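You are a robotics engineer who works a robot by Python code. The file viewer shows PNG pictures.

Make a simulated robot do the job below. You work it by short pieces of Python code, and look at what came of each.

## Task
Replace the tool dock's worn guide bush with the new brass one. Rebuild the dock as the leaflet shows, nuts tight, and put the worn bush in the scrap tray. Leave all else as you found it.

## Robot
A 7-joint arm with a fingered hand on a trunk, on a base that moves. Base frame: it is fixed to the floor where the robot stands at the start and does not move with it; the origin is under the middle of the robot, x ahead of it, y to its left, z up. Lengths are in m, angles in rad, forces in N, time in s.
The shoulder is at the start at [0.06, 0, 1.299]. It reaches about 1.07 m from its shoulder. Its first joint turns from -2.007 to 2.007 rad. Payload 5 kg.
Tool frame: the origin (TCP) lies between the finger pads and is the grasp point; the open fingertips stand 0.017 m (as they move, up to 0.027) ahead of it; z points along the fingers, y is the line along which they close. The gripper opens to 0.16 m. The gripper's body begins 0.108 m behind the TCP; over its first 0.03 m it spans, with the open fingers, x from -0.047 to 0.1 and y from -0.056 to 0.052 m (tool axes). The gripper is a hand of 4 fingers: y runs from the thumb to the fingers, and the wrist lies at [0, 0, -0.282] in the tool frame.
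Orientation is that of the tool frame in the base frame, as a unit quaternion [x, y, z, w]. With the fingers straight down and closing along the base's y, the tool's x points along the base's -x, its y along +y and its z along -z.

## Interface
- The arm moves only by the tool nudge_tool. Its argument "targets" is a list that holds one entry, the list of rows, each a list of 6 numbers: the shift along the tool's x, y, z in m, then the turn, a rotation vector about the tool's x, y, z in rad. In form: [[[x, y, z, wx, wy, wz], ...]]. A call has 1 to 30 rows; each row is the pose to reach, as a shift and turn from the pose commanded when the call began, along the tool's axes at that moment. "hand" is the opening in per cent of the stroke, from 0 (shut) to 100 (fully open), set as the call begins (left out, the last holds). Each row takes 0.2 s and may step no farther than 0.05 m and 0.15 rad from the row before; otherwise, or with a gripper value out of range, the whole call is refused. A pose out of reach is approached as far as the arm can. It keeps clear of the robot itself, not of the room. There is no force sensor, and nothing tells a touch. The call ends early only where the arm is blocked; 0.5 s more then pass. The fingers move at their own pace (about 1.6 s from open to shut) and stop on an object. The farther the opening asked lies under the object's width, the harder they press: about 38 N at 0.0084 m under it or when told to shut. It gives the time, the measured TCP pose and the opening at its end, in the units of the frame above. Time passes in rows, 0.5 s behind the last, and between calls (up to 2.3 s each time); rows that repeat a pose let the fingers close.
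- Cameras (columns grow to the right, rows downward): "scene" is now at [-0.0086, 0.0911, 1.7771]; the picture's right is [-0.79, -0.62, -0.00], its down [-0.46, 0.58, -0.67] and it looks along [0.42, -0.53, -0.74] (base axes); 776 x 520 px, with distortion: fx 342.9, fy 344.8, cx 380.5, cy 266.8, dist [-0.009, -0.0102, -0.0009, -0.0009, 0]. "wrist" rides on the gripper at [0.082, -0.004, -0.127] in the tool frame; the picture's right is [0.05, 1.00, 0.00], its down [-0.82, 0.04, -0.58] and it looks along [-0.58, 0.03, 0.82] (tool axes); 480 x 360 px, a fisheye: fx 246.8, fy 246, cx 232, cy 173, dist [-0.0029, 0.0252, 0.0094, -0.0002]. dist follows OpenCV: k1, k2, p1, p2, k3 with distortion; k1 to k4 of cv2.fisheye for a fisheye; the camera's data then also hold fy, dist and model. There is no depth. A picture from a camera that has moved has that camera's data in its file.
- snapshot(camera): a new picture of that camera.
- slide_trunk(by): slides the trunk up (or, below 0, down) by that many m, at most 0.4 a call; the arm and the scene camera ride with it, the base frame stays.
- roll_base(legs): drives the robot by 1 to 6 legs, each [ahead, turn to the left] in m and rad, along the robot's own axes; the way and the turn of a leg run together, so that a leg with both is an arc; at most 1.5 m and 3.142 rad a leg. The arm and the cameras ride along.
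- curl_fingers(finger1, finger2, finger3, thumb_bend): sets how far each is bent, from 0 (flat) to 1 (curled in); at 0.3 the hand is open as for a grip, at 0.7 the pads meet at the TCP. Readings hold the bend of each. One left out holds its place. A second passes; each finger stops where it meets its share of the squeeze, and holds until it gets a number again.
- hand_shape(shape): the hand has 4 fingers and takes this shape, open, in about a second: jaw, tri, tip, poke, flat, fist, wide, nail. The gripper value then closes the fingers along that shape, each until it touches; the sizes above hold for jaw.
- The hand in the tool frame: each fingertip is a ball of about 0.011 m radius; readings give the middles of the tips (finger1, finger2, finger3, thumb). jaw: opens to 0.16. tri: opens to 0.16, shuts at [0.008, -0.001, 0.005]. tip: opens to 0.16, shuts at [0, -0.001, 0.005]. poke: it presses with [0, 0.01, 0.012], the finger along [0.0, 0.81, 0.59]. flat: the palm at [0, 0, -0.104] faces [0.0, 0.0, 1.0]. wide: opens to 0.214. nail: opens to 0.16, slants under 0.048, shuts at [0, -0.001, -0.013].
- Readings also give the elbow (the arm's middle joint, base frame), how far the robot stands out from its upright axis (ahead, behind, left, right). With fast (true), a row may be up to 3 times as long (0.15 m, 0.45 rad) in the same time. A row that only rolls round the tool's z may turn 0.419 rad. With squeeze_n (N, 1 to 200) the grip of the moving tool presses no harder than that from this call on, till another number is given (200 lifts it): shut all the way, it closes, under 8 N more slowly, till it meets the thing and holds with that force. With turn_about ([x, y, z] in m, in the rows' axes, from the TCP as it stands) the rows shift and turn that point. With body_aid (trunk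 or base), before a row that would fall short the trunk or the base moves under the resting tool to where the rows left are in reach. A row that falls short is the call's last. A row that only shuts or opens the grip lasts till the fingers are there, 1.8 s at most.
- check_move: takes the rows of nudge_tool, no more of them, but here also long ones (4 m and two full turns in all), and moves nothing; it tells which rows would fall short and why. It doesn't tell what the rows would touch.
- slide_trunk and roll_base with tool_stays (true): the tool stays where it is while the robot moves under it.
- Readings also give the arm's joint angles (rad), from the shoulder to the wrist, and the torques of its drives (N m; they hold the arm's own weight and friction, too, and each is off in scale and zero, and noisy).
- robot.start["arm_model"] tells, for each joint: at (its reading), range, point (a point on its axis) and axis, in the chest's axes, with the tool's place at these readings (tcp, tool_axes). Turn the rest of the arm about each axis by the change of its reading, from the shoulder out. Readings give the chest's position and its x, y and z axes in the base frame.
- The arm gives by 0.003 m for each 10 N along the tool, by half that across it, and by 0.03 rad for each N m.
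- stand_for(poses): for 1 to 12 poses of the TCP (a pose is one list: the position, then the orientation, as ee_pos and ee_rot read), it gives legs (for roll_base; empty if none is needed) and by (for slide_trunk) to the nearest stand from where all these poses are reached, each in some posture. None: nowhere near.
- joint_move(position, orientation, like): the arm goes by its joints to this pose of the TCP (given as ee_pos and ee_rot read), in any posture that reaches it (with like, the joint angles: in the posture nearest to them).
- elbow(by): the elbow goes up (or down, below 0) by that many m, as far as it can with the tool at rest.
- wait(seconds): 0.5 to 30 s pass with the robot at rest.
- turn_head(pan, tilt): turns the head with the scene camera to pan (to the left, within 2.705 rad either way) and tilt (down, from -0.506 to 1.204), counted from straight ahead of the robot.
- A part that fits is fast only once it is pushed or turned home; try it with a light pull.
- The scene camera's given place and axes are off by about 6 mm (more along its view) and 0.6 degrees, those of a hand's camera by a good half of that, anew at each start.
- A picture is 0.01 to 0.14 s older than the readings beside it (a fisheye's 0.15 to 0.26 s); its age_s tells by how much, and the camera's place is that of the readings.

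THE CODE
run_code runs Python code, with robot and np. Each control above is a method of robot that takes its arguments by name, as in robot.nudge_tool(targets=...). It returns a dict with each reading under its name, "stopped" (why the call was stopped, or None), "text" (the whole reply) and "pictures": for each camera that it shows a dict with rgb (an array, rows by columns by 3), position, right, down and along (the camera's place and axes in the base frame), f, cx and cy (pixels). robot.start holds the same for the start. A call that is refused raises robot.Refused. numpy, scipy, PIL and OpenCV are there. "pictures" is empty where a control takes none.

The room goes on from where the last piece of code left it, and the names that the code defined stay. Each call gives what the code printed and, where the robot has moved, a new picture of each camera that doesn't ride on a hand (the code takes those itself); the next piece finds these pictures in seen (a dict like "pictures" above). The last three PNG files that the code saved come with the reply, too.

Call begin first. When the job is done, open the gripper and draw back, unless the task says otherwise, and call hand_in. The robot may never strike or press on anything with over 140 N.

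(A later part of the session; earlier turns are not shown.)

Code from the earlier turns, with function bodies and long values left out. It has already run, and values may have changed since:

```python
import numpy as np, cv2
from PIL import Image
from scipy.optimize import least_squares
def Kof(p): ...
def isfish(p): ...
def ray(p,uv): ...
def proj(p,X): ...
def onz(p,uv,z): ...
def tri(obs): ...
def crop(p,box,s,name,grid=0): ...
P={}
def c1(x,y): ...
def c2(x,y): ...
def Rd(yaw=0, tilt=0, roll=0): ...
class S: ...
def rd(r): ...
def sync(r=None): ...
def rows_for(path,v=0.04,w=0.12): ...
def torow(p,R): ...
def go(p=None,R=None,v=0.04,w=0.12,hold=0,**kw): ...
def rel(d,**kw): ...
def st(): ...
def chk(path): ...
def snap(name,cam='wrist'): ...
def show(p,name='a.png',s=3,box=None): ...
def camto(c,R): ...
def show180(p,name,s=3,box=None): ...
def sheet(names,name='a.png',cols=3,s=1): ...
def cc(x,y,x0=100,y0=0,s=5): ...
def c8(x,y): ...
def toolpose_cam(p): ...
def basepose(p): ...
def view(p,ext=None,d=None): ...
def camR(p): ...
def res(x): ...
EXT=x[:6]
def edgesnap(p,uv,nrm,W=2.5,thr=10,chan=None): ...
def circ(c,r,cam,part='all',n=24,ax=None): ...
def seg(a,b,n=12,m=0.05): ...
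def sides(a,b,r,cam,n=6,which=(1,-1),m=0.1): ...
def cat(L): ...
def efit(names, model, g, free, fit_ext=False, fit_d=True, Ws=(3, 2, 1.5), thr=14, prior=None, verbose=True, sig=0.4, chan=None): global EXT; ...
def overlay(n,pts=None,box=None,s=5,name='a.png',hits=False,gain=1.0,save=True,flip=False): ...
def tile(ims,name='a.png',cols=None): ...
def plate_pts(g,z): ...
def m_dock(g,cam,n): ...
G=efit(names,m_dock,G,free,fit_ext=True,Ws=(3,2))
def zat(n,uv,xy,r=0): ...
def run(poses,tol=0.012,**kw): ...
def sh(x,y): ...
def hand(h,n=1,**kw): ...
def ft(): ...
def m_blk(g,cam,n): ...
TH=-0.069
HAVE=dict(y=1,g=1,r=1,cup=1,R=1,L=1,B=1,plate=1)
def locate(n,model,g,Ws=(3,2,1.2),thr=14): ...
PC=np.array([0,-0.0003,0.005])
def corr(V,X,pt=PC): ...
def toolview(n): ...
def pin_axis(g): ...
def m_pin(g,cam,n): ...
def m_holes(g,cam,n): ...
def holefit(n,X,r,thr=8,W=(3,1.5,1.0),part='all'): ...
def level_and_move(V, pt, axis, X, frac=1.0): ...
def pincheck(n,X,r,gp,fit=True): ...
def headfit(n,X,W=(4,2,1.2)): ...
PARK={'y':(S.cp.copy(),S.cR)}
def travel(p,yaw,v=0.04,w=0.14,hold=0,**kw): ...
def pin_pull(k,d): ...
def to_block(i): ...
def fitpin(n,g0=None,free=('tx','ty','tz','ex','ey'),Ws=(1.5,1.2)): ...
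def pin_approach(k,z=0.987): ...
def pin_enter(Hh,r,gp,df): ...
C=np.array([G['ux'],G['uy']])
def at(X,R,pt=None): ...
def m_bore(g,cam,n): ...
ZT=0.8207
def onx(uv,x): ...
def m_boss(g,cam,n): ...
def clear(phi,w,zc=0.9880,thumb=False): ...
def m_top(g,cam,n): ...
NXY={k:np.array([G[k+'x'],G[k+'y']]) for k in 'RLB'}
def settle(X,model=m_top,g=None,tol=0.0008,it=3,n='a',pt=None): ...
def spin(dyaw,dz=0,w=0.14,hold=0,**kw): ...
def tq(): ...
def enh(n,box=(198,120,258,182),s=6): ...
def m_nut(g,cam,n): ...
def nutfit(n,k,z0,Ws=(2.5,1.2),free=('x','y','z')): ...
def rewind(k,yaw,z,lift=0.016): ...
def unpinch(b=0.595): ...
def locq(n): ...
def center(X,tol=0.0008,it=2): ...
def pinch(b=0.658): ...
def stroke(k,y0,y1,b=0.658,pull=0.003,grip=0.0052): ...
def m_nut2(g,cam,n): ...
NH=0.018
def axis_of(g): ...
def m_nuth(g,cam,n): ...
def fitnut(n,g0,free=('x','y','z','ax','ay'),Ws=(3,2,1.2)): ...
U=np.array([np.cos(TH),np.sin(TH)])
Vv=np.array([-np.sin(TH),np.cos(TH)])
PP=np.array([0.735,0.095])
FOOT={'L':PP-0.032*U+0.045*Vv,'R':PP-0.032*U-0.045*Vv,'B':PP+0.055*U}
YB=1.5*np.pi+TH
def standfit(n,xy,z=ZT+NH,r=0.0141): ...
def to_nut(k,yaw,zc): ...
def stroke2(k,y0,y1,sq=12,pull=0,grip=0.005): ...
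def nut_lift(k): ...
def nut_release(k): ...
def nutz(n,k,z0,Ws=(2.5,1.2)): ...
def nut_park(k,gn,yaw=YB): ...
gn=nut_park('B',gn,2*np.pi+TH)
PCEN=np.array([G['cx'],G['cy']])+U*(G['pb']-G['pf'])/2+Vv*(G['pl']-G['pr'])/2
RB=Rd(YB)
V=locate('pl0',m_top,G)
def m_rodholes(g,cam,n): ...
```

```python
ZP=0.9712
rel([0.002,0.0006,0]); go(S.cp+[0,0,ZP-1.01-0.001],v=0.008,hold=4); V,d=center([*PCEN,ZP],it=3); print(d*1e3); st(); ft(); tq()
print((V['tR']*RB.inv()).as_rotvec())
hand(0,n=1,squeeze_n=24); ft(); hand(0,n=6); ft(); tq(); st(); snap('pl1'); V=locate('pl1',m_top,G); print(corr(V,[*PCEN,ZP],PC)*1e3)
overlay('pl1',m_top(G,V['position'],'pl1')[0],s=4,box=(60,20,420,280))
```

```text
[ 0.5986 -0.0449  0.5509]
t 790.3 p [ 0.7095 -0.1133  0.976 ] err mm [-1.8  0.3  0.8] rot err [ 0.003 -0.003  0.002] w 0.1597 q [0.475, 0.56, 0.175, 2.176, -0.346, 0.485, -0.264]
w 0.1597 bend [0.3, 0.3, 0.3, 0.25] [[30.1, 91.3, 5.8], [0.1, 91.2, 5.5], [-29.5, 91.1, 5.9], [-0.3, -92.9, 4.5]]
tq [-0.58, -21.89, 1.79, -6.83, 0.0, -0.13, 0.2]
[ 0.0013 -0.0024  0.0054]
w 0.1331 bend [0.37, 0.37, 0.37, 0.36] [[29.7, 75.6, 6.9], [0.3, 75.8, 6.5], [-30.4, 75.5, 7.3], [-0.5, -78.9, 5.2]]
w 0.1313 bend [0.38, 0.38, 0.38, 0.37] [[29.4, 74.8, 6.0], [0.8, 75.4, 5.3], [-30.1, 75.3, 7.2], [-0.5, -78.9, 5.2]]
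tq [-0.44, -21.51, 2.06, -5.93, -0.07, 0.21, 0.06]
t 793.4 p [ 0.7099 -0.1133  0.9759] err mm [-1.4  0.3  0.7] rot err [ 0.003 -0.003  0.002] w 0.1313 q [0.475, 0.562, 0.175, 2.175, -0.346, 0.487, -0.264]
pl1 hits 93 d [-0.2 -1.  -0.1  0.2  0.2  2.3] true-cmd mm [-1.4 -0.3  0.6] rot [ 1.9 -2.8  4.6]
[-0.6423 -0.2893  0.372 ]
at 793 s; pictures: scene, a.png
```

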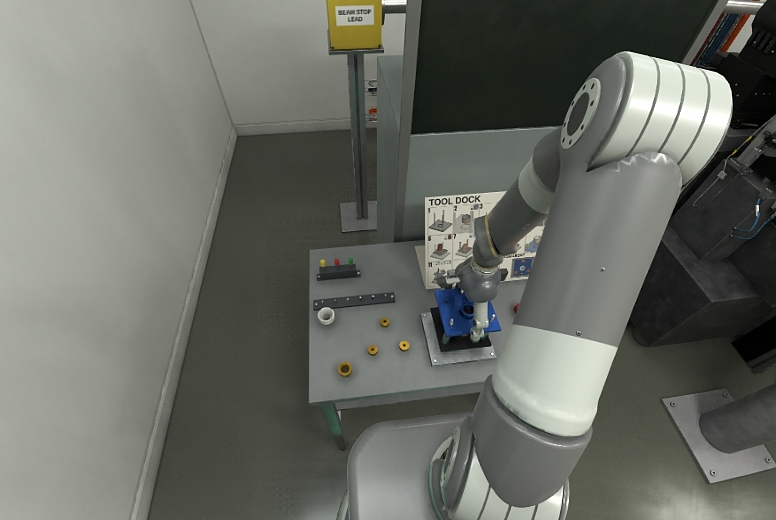

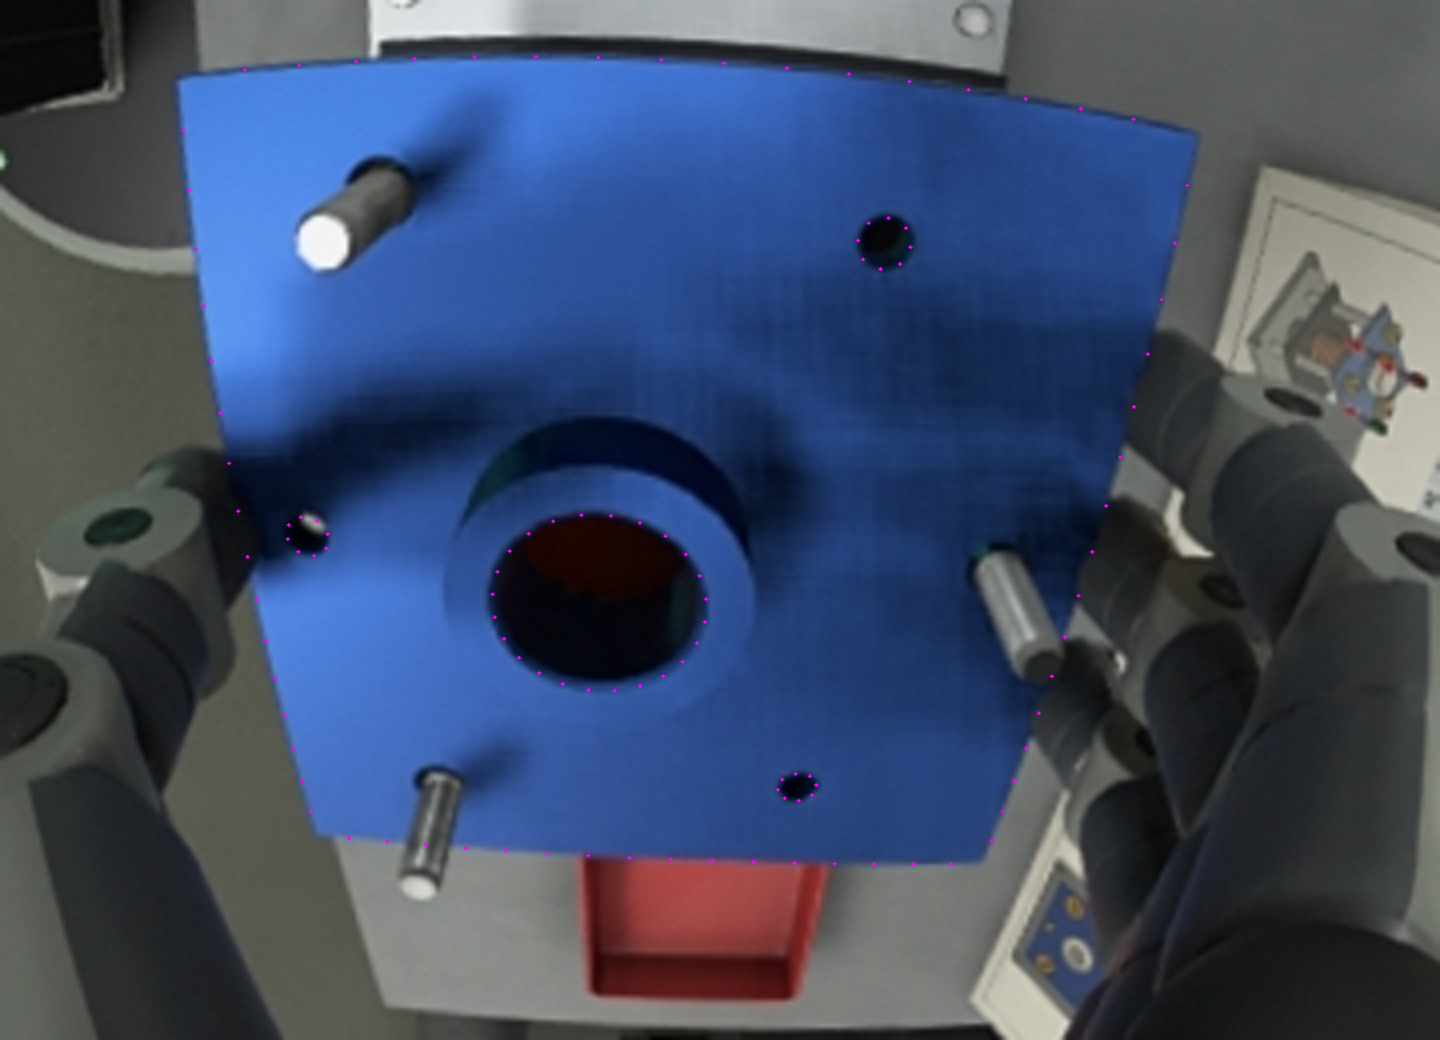

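```python
def posefit(n,model,g,T0,Ws=(4,2.5,1.5,1.2),thr=12,sp=0.01,sr=0.05):
    # tool pose (t,R) in the model's frame, loose prior
    p=dict(P[n]); p['bp']=T0; p['d']=np.zeros(6); p.pop('near',None); P[n+'_M']=p; m=n+'_M'; d=np.zeros(6)
    for W in Ws:
        V=view(p,EXT,d); X,T=model(g,V['position'],m); uv=proj(V,X); t=proj(V,X+1e-4*T)-uv; t/=np.linalg.norm(t,axis=1,keepdims=True); nr=np.c_[-t[:,1],t[:,0]]
        q,ok,_=edgesnap(p,uv,nr,W,thr)
        def res(d):
            z=((proj(view(p,EXT,d),X)-q)*nr).sum(1)[ok]/0.4
            return np.r_[np.sign(z)*np.sqrt(np.log1p(z*z)),d[:3]/sp,d[3:]/sr]
        sol=least_squares(res,d,x_scale=0.001,max_nfev=15); d=sol.x
    p['d']=d; V=view(p); print(m,'hits',ok.sum(),'rms %.2f'%np.std(sol.fun),'d',np.round(d*1e3,1))
    return V['tp'],V['tR']
def m_plate(g,cam,n):
    P[n]['have']=dict(y=0,g=0,r=0,cup=0,R=0,L=0,B=0)
    return cat([m_top(g,cam,n),circ([g['ux'],g['uy'],0.9906],0.0219,cam,(-1.1,1.1),12)]+[circ([*NXY[k],g['pz']],0.005,cam,(-1.3,1.3),6) for k in 'RLB'])
T0=posefit('pl1',m_plate,G,(V['tp'],V['tR'])); TPL_home=T0; CMD_plate=(S.cp.copy(),S.cR)
rel([0,0,0.010],v=0.003,hold=3); tq(); ft(); snap('pl2'); T1=posefit('pl2',m_plate,G,T0)
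overlay('pl2_M',m_plate(G,view(P['pl2_M'])['position'],'pl2_M')[0],s=3,box=(60,20,420,280))
```

```text
pl1_M hits 111 rms 0.59 d [ 0.  -0.4 -0.3 -0.   1.5  1.1]
tq [0.54, -23.17, 2.45, -6.99, 0.0, -0.09, 0.15]
w 0.1313 bend [0.38, 0.38, 0.38, 0.37] [[29.2, 74.9, 7.3], [0.8, 75.4, 5.3], [-30.1, 75.3, 7.2], [-0.5, -78.9, 5.2]]
pl2_M hits 115 rms 0.59 d [ 0.2  0.   0.4 -0.7  3.8 -0.1]
at 795 s; pictures: scene, a.png
```

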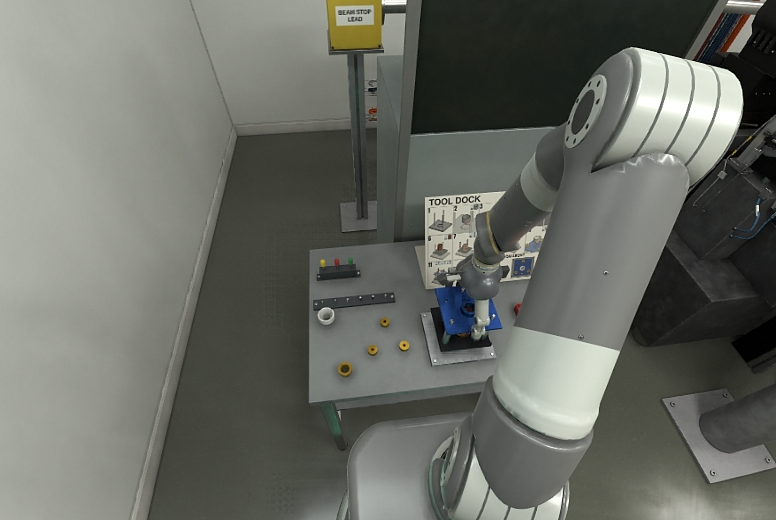

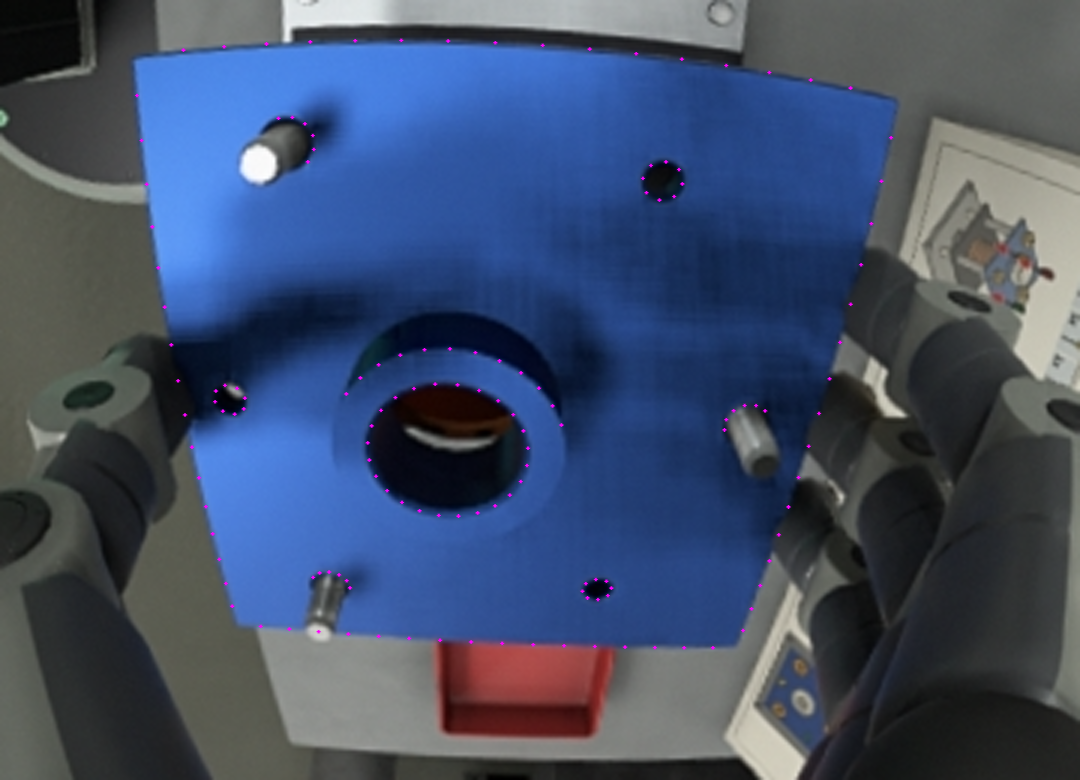

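```python
for i,dz in enumerate([0.012,0.008,0.008,0.03]):
    rel([0,0,dz],v=0.004,hold=3); snap('plup%d'%i); tq()
T1=posefit('plup3',m_plate,G,T0)
f=lambda g,cam,n: circ([G['ux'],G['uy'],g['z']],0.015,cam,(np.pi-0.6,np.pi+0.6),10)
for n in ['boss0','pl0']: efit([n],f,dict(z=0.967),['z'],fit_d=False,Ws=(4,2),thr=6)
tile([overlay('plup%d'%i,None,s=2,box=(80,10,400,270),save=False,gain=1.2) for i in range(4)],cols=2)
```

```text
tq [-0.01, -22.8, 1.77, -7.89, -0.06, 0.05, 0.13]
tq [-0.32, -21.83, 2.57, -7.98, 0.0, 0.08, 0.18]
tq [0.32, -22.12, 2.05, -8.11, 0.01, 0.04, 0.12]
tq [0.23, -20.92, 2.21, -8.58, -0.09, 0.06, 0.13]
plup3_M hits 123 rms 0.69 d [ 0.2  0.1  0.5  1.   2.8 -0.7]
n [7] rms 0.39 z=965.5(0.5)
n [10] rms 0.42 z=966.8(0.3)
at 801 s; pictures: scene, a.png
```

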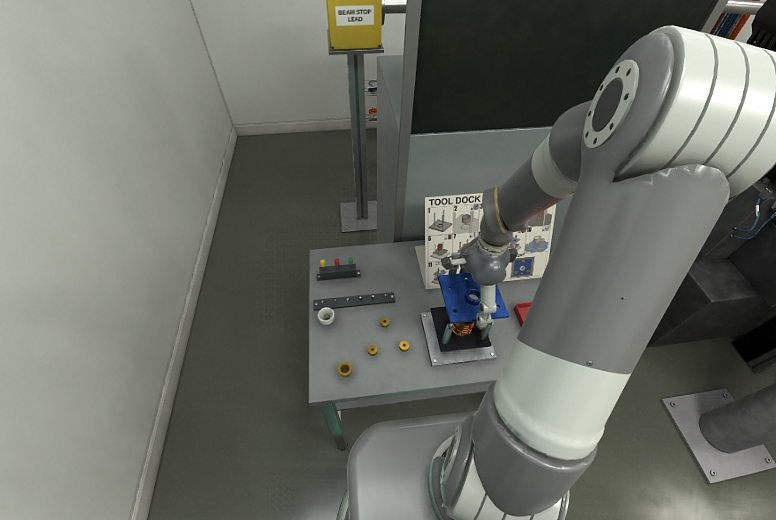

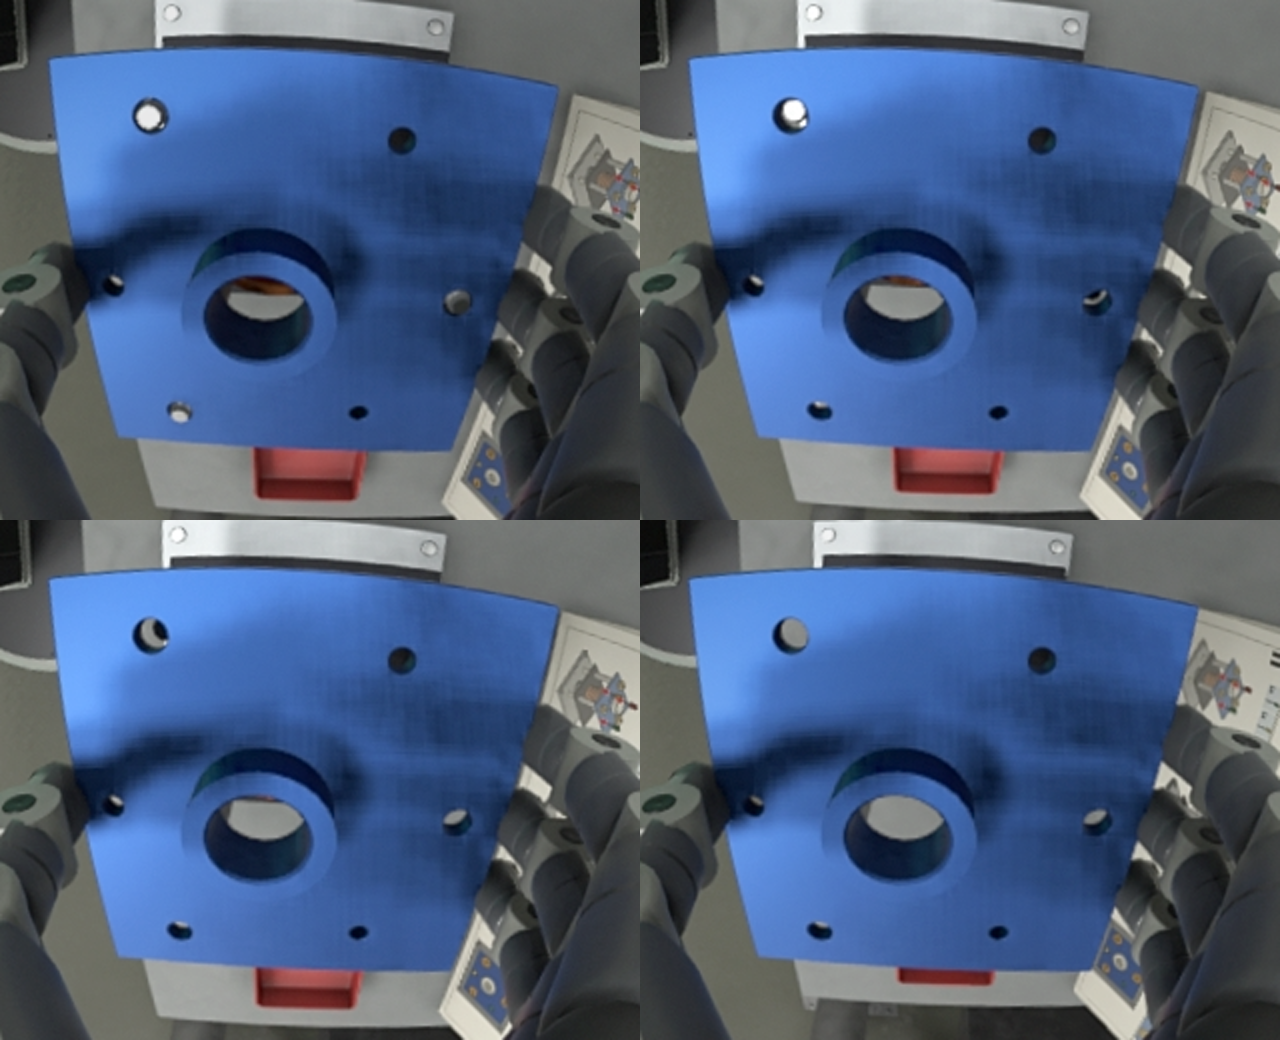

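```python
HAVE['plate']=0
PPC=PP+(PCEN-C)+np.array([-0.002,0.0])
go(at([*PPC,1.045],RB),v=0.02); go(at([*PPC,0.87],RB),v=0.02); go(at([*PPC,0.8465],RB),v=0.006,hold=3); st(); tq(); snap('a'); T1=posefit('a',m_plate,G,T0)
for i in range(3):
    rel([0,0,-0.0017],v=0.001,hold=2); st(); tq()
snap('b'); T2=posefit('b',m_plate,G,T0)
tile([overlay(n,None,s=2,box=(60,10,420,290),save=False,gain=1.2) for n in 'ab'])
```

```text
t 807.2 p [0.7417 0.0933 0.8526] err mm [-0.6 -0.9  1.1] rot err [ 0.003 -0.003  0.002] w 0.1309 q [-0.101, 0.867, 0.075, 2.098, -0.365, 0.211, 0.386]
tq [0.13, -26.74, 1.83, -4.03, 0.03, -0.06, 0.18]
a_M hits 124 rms 0.76 d [0.3 0.4 1.  4.2 3.3 1.2]
t 808.4 p [0.7412 0.0933 0.8499] err mm [-1.1 -0.9  0.1] rot err [ 0.003 -0.003  0.002] w 0.1309 q [-0.105, 0.874, 0.073, 2.096, -0.363, 0.206, 0.389]
tq [-0.31, -26.19, 2.01, -4.4, 0.02, 0.07, 0.17]
t 809.2 p [0.7416 0.0929 0.8482] err mm [-0.7 -1.3  0.1] rot err [ 0.003 -0.003  0.002] w 0.1309 q [-0.106, 0.88, 0.072, 2.093, -0.363, 0.202, 0.389]
tq [-0.73, -27.16, 1.87, -4.36, -0.02, -0.07, 0.21]
t 810.1 p [0.7415 0.0934 0.8469] err mm [-0.8 -0.8  0.5] rot err [ 0.003 -0.     0.002] w 0.1308 q [-0.105, 0.883, 0.073, 2.089, -0.363, 0.206, 0.387]
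tq [0.1, -25.3, 2.3, -5.06, -0.14, -0.03, 0.08]
b_M hits 131 rms 0.73 d [ 0.3  0.5  0.9  2.9  0.4 -0.4]
at 810 s; pictures: scene, a.png
```

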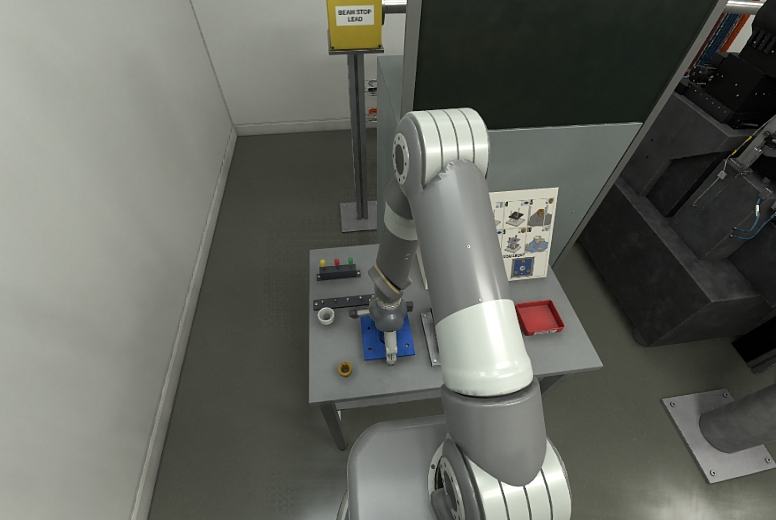

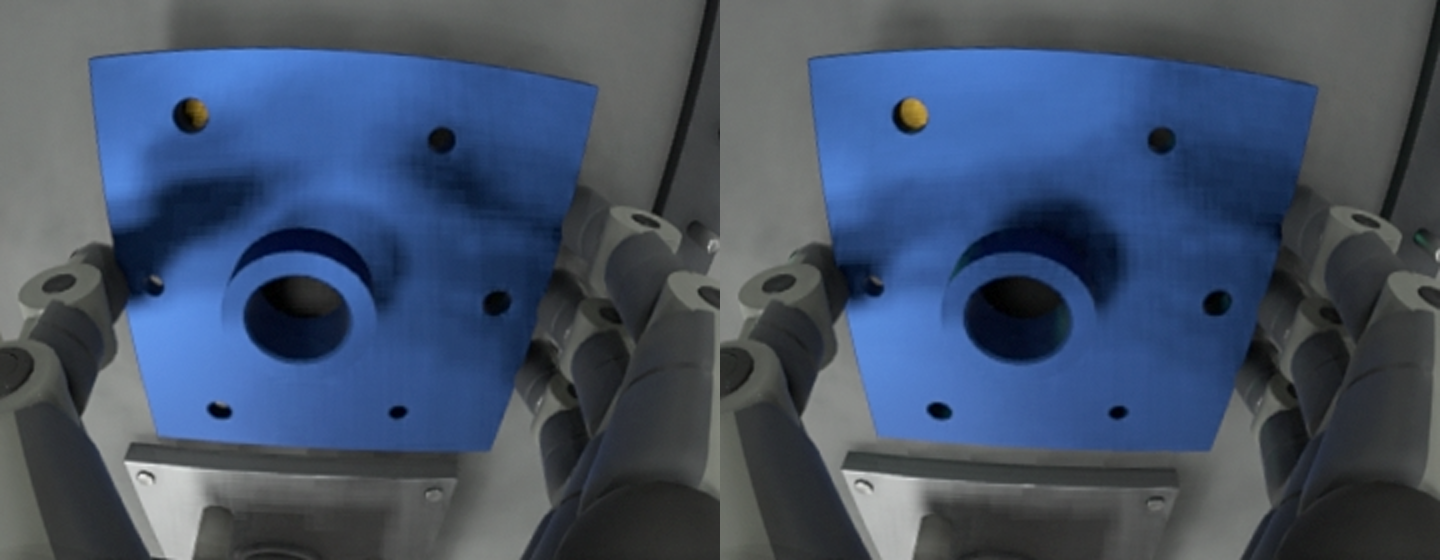

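```python
rel([0,0,-0.001],hold=2); st(); tq(); PARK['plate']=(S.cp.copy(),S.cR)
hand(100,n=3); ft(); snap('a'); T2=posefit('a',m_plate,G,T0)
rel([0,0,0.05],v=0.01); rel([0,0,0.17])
travel(at([*C,1.05],RB),YB,hold=4); snap('o0')
travel(at([*C,1.05],Rd(YB-2.1)),YB-2.1,hold=4); snap('o1'); st()
travel(at([*C,1.05],Rd(YB+1.7)),YB+1.7,hold=4); snap('o2'); st()
tile([overlay(n,None,s=4,box=(140,0,330,180),save=False,gain=1.4) for n in ['o0','o1','o2']]+[overlay('a',None,s=2,box=(60,10,420,290),save=False)],cols=2)
```

```text
t 810.8 p [0.7416 0.0934 0.8467] err mm [-0.7 -0.8  1.3] rot err [ 0.003 -0.     0.002] w 0.1303 q [-0.105, 0.883, 0.073, 2.087, -0.363, 0.206, 0.387]
tq [-0.67, -24.53, 2.52, -4.05, 0.03, -0.24, 0.12]
w 0.16 bend [0.29, 0.3, 0.3, 0.3] [[30.5, 91.2, 5.9], [0.4, 91.1, 6.7], [-29.4, 91.1, 7.4], [-0.9, -93.5, 3.4]]
a_M hits 137 rms 0.77 d [-0.   0.6 -1.1  1.4 -2.8  0. ]
t 821.4 p [ 0.6984 -0.1141  1.0555] err mm [-1.5 -0.5  0.5] rot err [ 0.003 -0.005  0.001] w 0.16 q [0.096, 0.361, -0.262, 2.206, -0.002, 0.684, 1.422]
t 828.3 p [ 0.6988 -0.1128  1.0554] err mm [-1.2  0.3  0.4] rot err [ 0.    -0.002  0.002] w 0.16 q [0.85, 0.41, 0.586, 2.206, -0.574, 0.721, -1.885]
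at 828 s; pictures: scene, a.png
```

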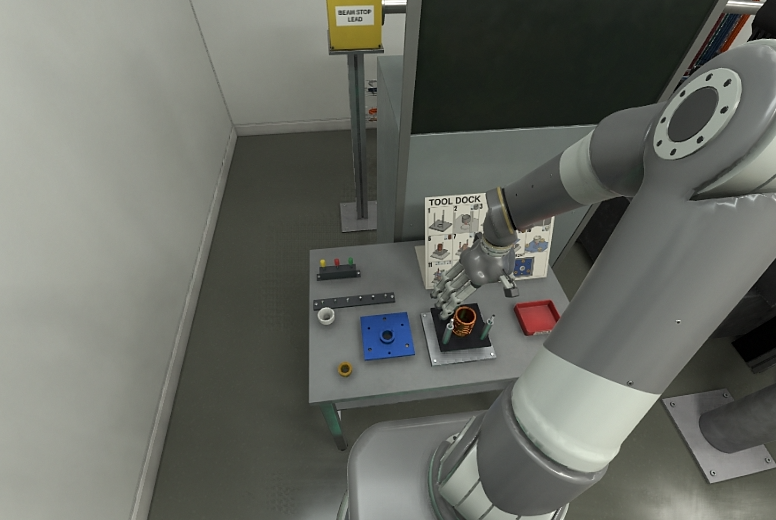

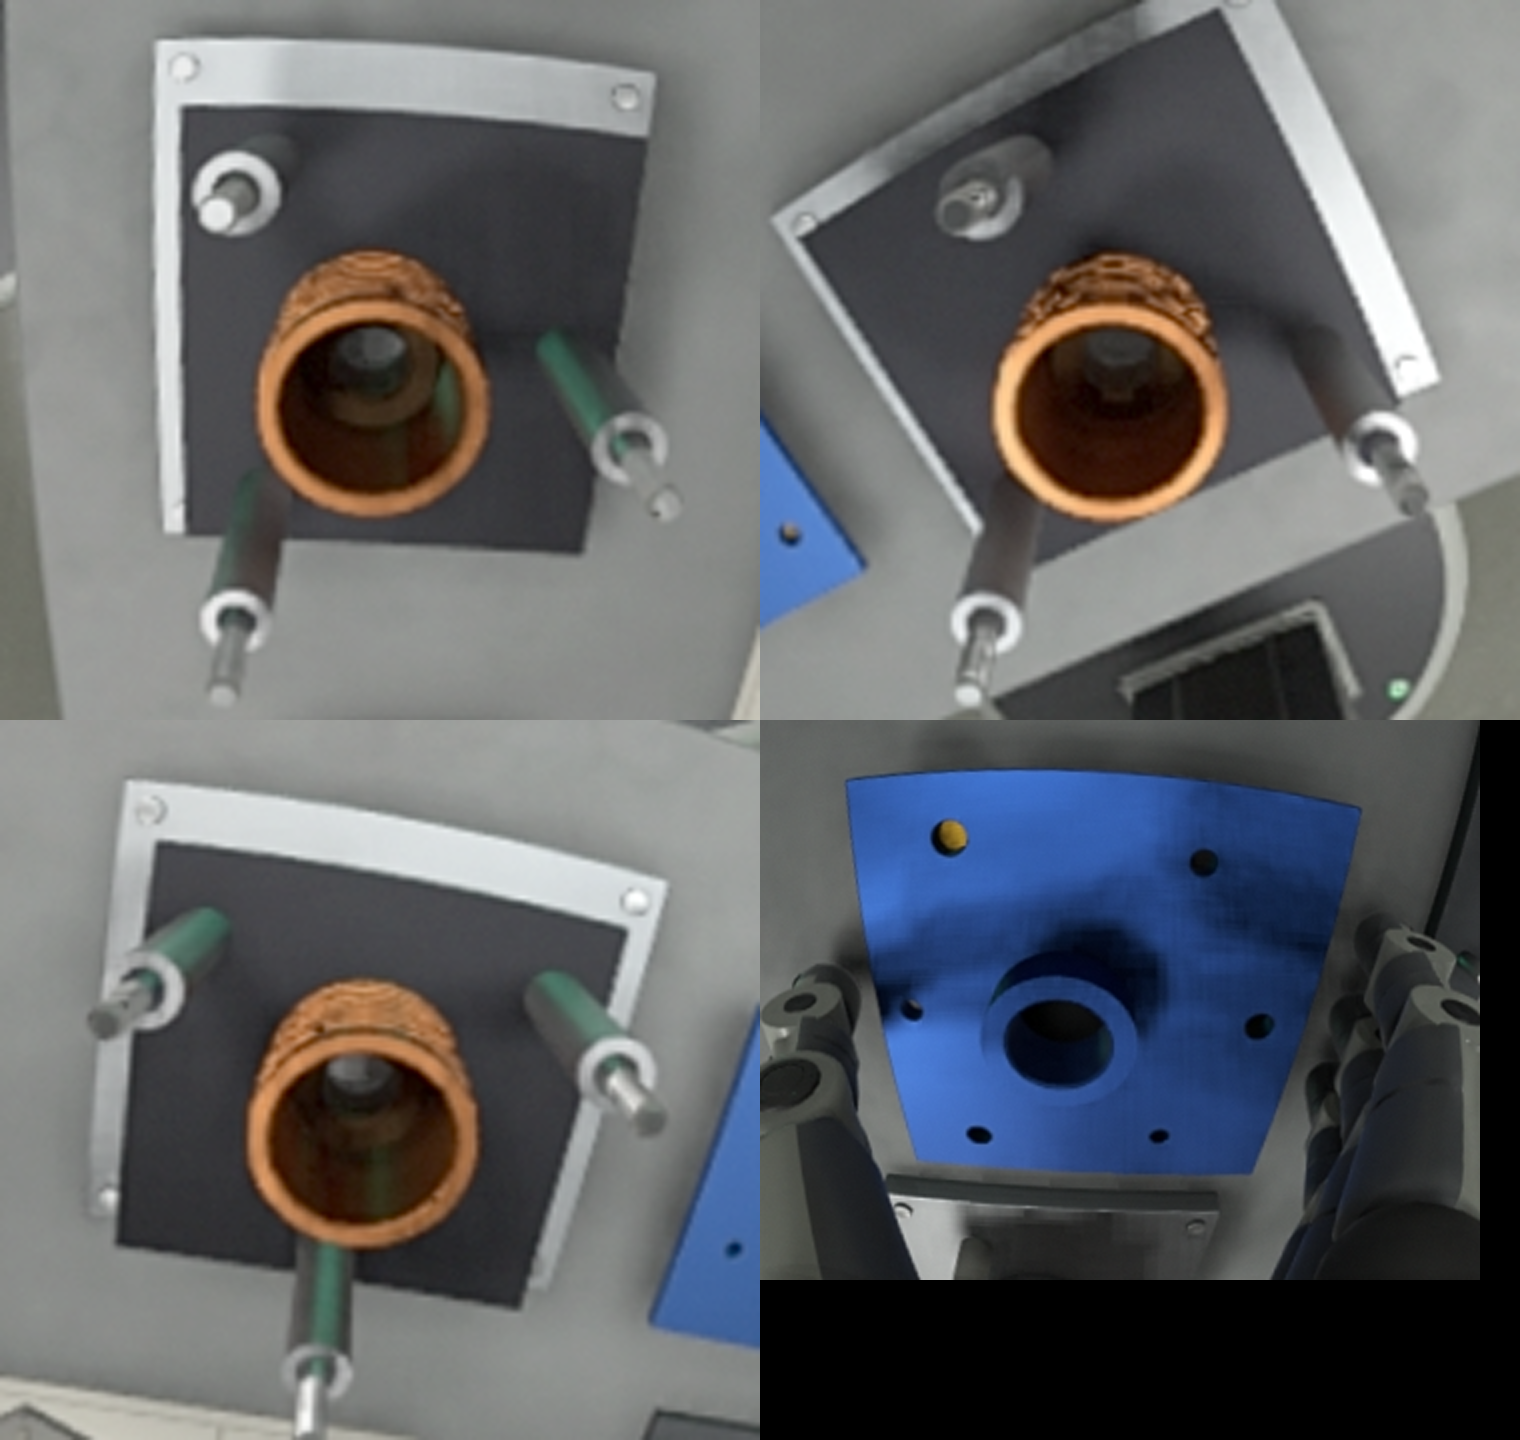

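```python
def rect(cx,cy,th,f,b,l,r,z):
    u=np.array([np.cos(th),np.sin(th),0]);v=np.array([-np.sin(th),np.cos(th),0]); Cc=np.array([cx,cy,z])
    return [Cc-f*u-r*v,Cc-f*u+l*v,Cc+b*u+l*v,Cc+b*u-r*v]
OPEN=dict(sleeve=1)
def m_open(g,cam,n):
    L=[]; H=P[n].setdefault('open',dict(OPEN))
    for k in 'RLB':
        L.append(circ([*NXY[k],g['rz']],g['rr'],cam,'far',6))
        L.append(circ([g[k+'x'],g[k+'y'],g['sz']],g['sr'],cam,(-1.9,1.9),10))
    if H['sleeve']:
        L.append(circ([g['vx'],g['vy'],g['vz']],g['vo'],cam,'far',16)); L.append(circ([g['vx'],g['vy'],g['vz']],g['vi'],cam,'all',24))
    c=rect(C[0],C[1],g['kth'],g['kf'],g['kb'],g['kl'],g['kr'],g['kz']); cb=[q-[0,0,0.006] for q in c]
    if 'near' not in P[n]: P[n]['near']=[np.cross(c[(i+1)%4]-c[i],cam-c[i])[2]>0 for i in range(4)]
    for i in range(4):
        q=cb if P[n]['near'][i] else c; L.append(seg(q[i],q[(i+1)%4],16))
    c=rect(C[0],C[1],g['bth'],g['bf'],g['bb'],g['bl'],g['br'],g['bz'])
    if 'bvis' not in P[n]: P[n]['bvis']=[(np.r_[c[i]+c[(i+1)%4]]/2-np.r_[C,0])[:2]@(cam[:2]-C)>-0.003 for i in range(4)]
    for i in range(4):
        if P[n]['bvis'][i]: L.append(seg(c[i],c[(i+1)%4],14))
    return cat(L)
GO=dict(rz=0.999,rr=0.0029,sz=0.967,sr=0.0088,vx=0.700,vy=-0.1134,vz=0.963,vo=0.027,vi=0.0225,kth=TH,kf=0.060,kb=0.077,kl=0.072,kr=0.072,kz=0.881,bth=TH,bf=0.077,bb=0.094,bl=0.092,br=0.092,bz=0.832)
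for k in 'RLB': GO[k+'x'],GO[k+'y']=NXY[k]
GO=efit(['o0','o1','o2'],m_open,GO,list(GO),Ws=(3,2,1.2),thr=12,prior={'kz':0.002,'bz':0.002,'rz':0.0005})
for n in ['o0','o1','o2']: print(np.round(P[n]['d']*1e3,1))
tile([overlay(n,m_open(GO,view(P[n])['position'],n)[0],s=4,box=(140,0,330,180),save=False,gain=1.4) for n in ['o0','o2']])
```

```text
n [184, 169, 184] rms 0.49 rz=998.9(0.3) rr=3.4(0.1) sz=967.5(0.5) sr=9.1(0.1) vx=700.7(0.1) vy=-112.1(0.1) vz=956.6(0.5) vo=27.8(0.1) vi=23.2(0.1) kth=-69.6(1.5) kf=59.0(0.2) kb=78.3(0.3) kl=71.4(0.2) kr=71.8(0.3) kz=881.6(0.7) bth=-66.8(1.7) bf=76.2(0.3) bb=92.1(0.4) bl=93.5(0.3) br=94.2(0.4) bz=833.0(1.0) Rx=665.0(0.2) Ry=-164.6(0.2) Lx=672.5(0.2) Ly=-57.3(0.2) Bx=761.5(0.2) By=-117.2(0.2)
[-0.1  0.1 -0.3  0.4 -1.1  1.3]
[ 0.2 -0.2 -0.2 -1.1  0.9 -1.9]
[-0.  -0.2  0.5  0.4 -0.3  1. ]
at 828 s; pictures: a.png
```

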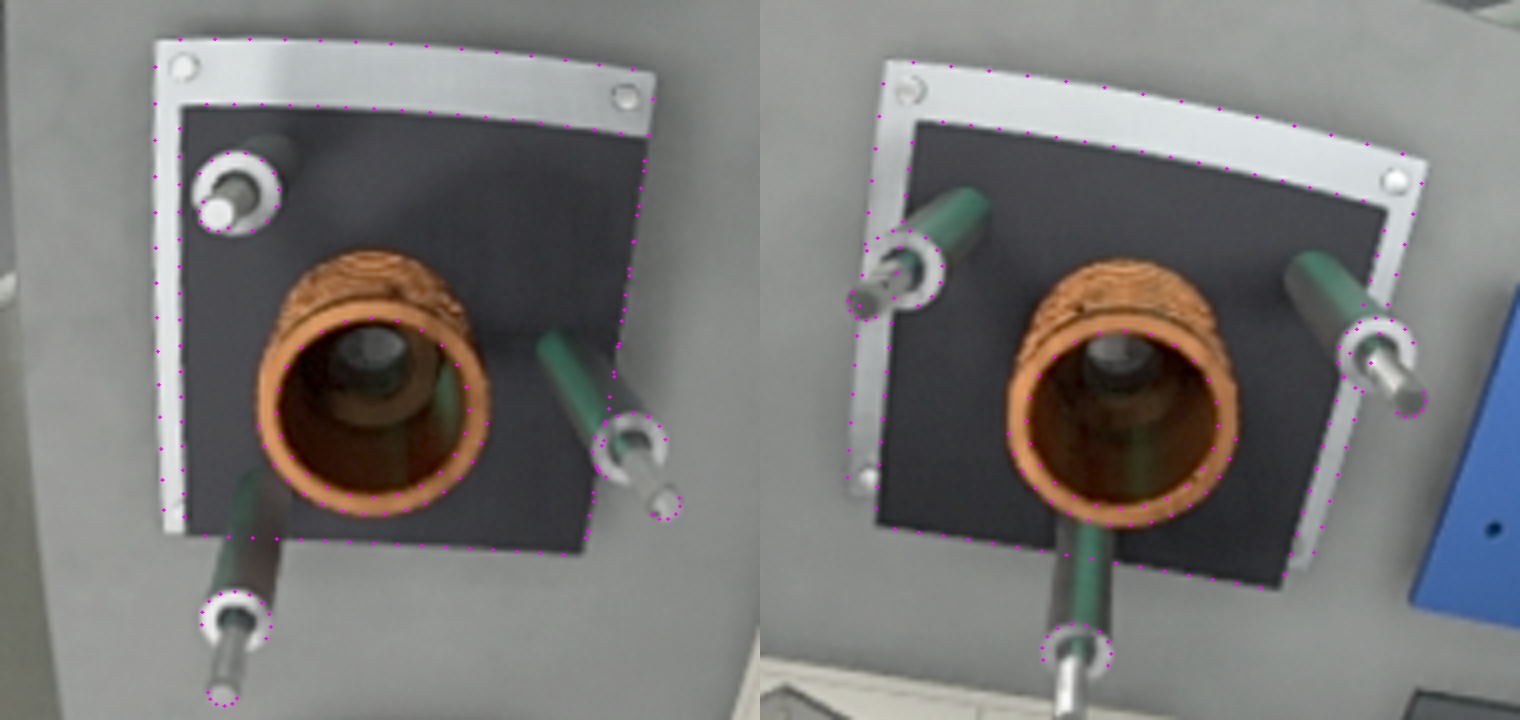

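```python
def locO(n,Ws=(3,1.5)):
    efit([n],m_open,GO,[],Ws=Ws,thr=12,verbose=False); return view(P[n])
def centerO(X,tol=0.0008,it=2,pt=None):
    for i in range(it+1):
        snap('a'); V=locO('a'); d=corr(V,X,PC if pt is None else pt); assert np.linalg.norm(d)<0.006,d
        if np.linalg.norm(d[:2])<tol and abs(d[2])<0.001 or i==it: print('left',np.round(d*1e3,1),'hits',len(P['a']['hits'])); return V,d
        rel(d*0.75,hold=3)
YF=2*np.pi+TH; RF=Rd(YF)
rd(robot.hand_shape(shape='tip')); hand(45,n=2); ft()
SV=np.array([GO['vx'],GO['vy']])
travel(at([*SV,1.03],RF),YF,hold=3); centerO([*SV,1.03],it=1)
rel([0,0,-0.05],v=0.01,hold=3); V,d=centerO([*SV,0.98],it=1); P['b']=P['a']; tq()
overlay('b',m_open(GO,V['position'],'b')[0],s=3,box=(20,0,460,330),gain=1.3)
```

```text
w 0.0714 bend [0.01, 0.52, 0.02, 0.52] [[30.6, 124.6, -14.3], [0.0, 45.9, 6.2], [-30.1, 124.3, -15.0], [-0.6, -48.7, 3.7]]
left [-0.1 -0.1 -0.2] hits 179
left [-0.3  0.2  0.3] hits 166
tq [0.39, -21.32, 4.13, -6.0, -0.02, 0.05, 0.11]
at 836 s; pictures: scene, a.png
```

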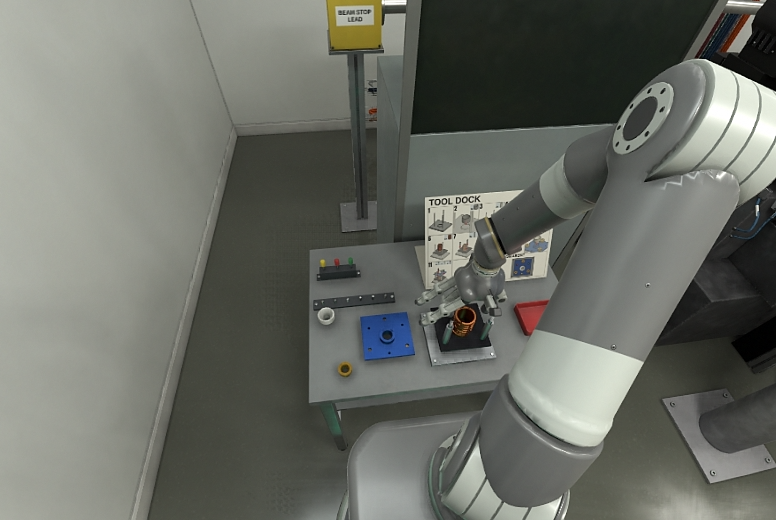

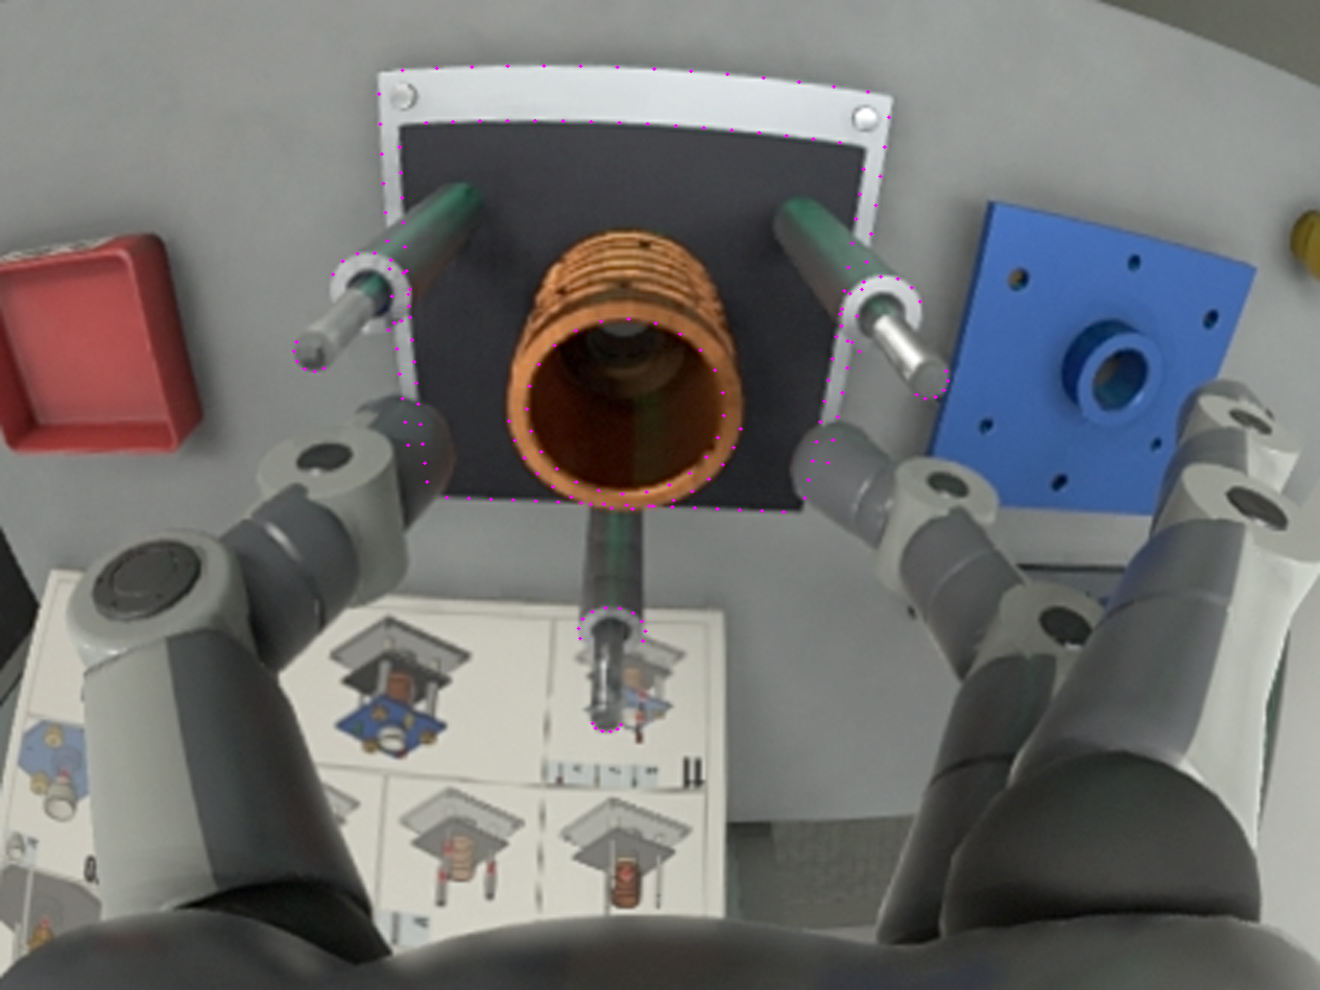

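```python
VT=view(P[toolview('b')])
for nm,uv,x in [('f1 dip',(1250,420),0.041),('f1 pip',(1257,507),0.042),('f1 mcp top',(1090,752),0.042),('f1 mcp in',(944,900),0.042),('f1 mcp out',(1258,900),0.042),('f1 inner edge',(1010,775),0.03),('f1 inner edge2',(1150,535),0.03),('f2 dip',(948,484),0.011),('f2 pip',(1065,624),0.012),('f2 inner base',(882,925),0.0),('t dip',(324,457),0.014),('t pip',(148,578),0.016),('t base in',(372,905),0.0),('t base out',(105,905),0.0),('palm edge',(650,915),0.047)]:
    print(nm,onx(cc(*uv,20,0,3),x))
rel([0,0,-0.02],v=0.005); tq(); rel([0,0,-0.015],v=0.005,hold=3); tq(); V,d=centerO([*SV,0.945],it=2); tq(); st()
overlay('a',m_open(GO,V['position'],'a')[0],s=3,box=(20,0,460,330),gain=1.3)
```

```text
f1 dip [ 41.     109.3394 -34.1862]
f1 pip [ 42.      81.0456 -65.6293]
f1 mcp top [  42.       32.6268 -100.6415]
f1 mcp in [  42.       17.977  -110.4364]
f1 mcp out [  42.       40.9147 -114.3008]
f1 inner edge [ 30.      33.8502 -93.8157]
f1 inner edge2 [ 30.      74.3867 -55.8341]
f2 dip [ 11.      61.735  -14.2992]
f2 pip [ 12.      67.6011 -54.8046]
f2 inner base [  0.      31.1248 -94.0059]
t dip [ 14.     -53.743  -19.8633]
t pip [ 16.     -68.5256 -57.8051]
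t base in [  0.     -27.0804 -93.1427]
t base out [   0.      -60.7954 -100.111 ]
palm edge [  47.        1.0677 -112.7562]
tq [-0.41, -21.64, 3.68, -5.69, -0.09, -0.02, 0.27]
tq [0.21, -21.71, 3.82, -4.88, 0.12, -0.01, 0.16]
left [ 0.6 -0.2  0.3] hits 157
tq [0.29, -21.01, 3.96, -5.93, 0.04, 0.06, 0.01]
t 840.1 p [ 0.7006 -0.1101  0.9482] err mm [-0.6 -0.4 -0.9] rot err [-0.    -0.004 -0.003] w 0.0719 q [0.641, 0.641, 0.354, 2.199, -0.693, 0.449, -1.503]
at 840 s; pictures: scene, a.png
```

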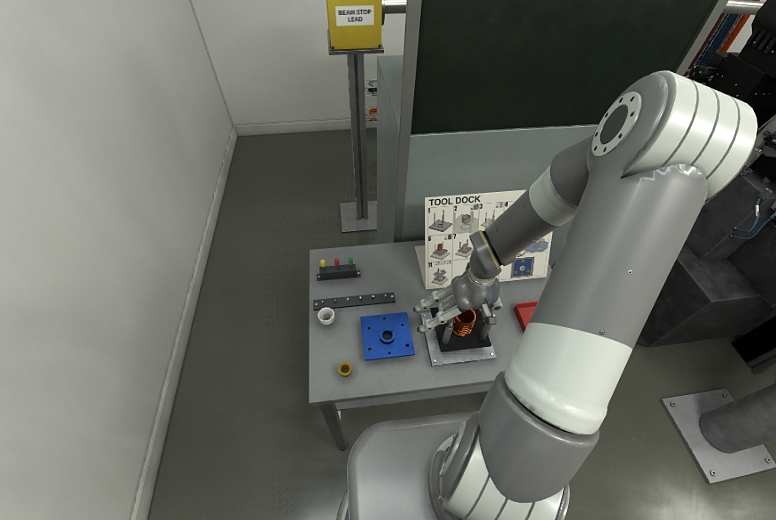

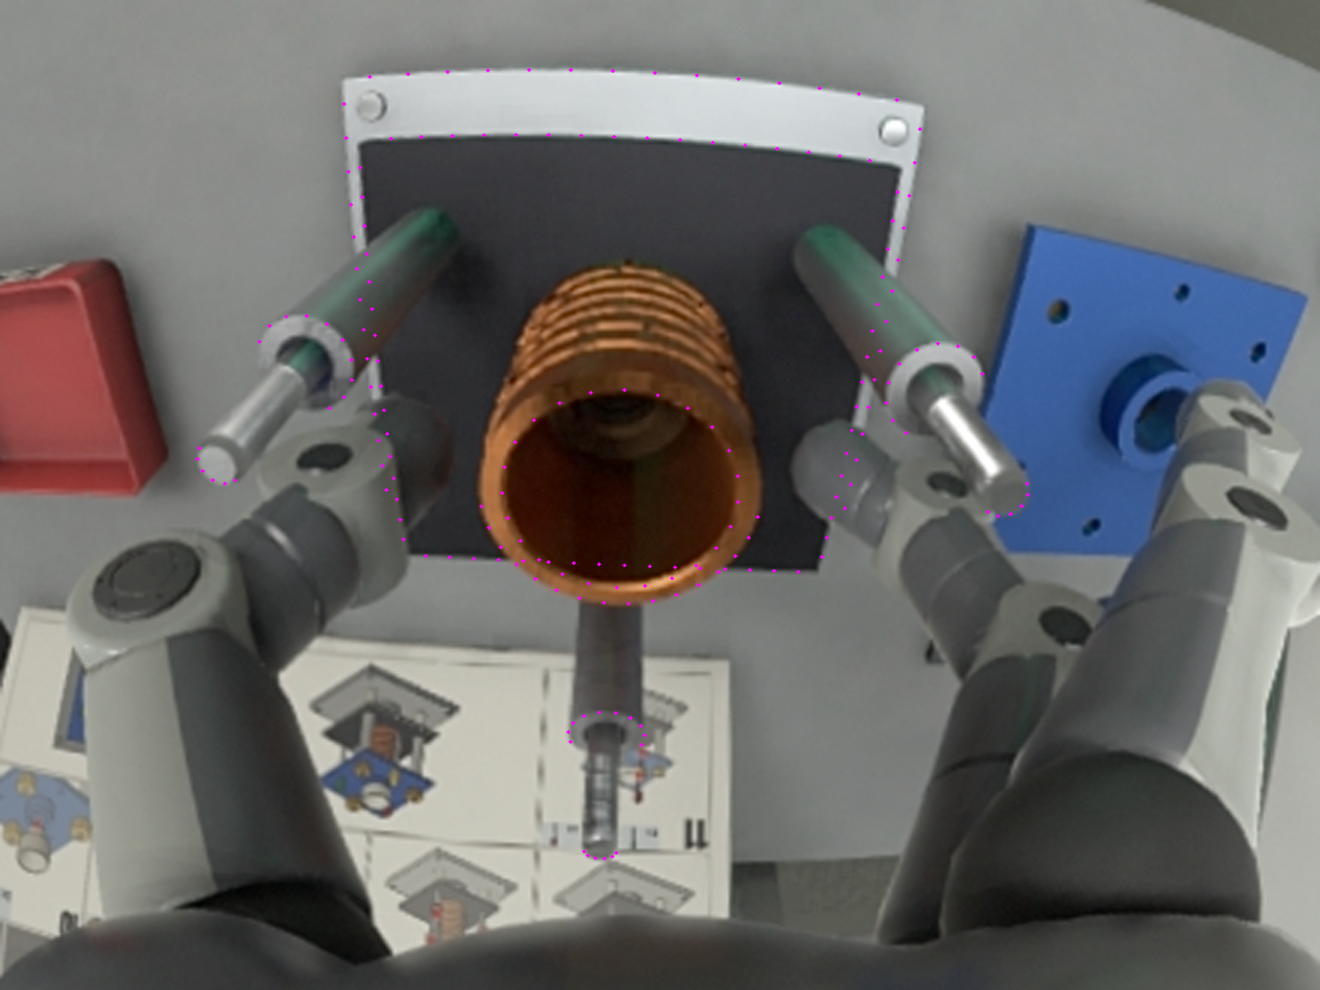

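```python
hand(0,n=1,squeeze_n=16); hand(0,n=6); ft(); tq(); snap('sl0'); V=locO('sl0'); TS_home=(V['tp'],V['tR']); print(corr(V,[*SV,0.945],PC)*1e3)
rel([0,0,0.012],v=0.004,hold=4); ft(); tq(); snap('sl1')
tile([overlay(n,None,s=5,box=(160,70,300,220),save=False,gain=1.3) for n in ['sl0','sl1']])
```

```text
w 0.0496 bend [0.27, 0.58, 0.28, 0.57] [[30.7, 95.7, 4.3], [0.4, 33.7, 6.0], [-29.8, 93.9, 4.0], [0.1, -38.2, 4.5]]
tq [-0.83, -21.39, 4.28, -5.02, 0.11, -0.07, 0.17]
[ 0.5087 -0.4367  0.9246]
w 0.0496 bend [0.27, 0.58, 0.28, 0.57] [[30.7, 95.7, 4.3], [0.4, 33.7, 6.0], [-29.8, 93.9, 4.0], [0.1, -38.2, 4.5]]
tq [0.2, -22.98, 3.8, -7.66, -0.06, 0.0, -0.02]
at 845 s; pictures: scene, a.png
```

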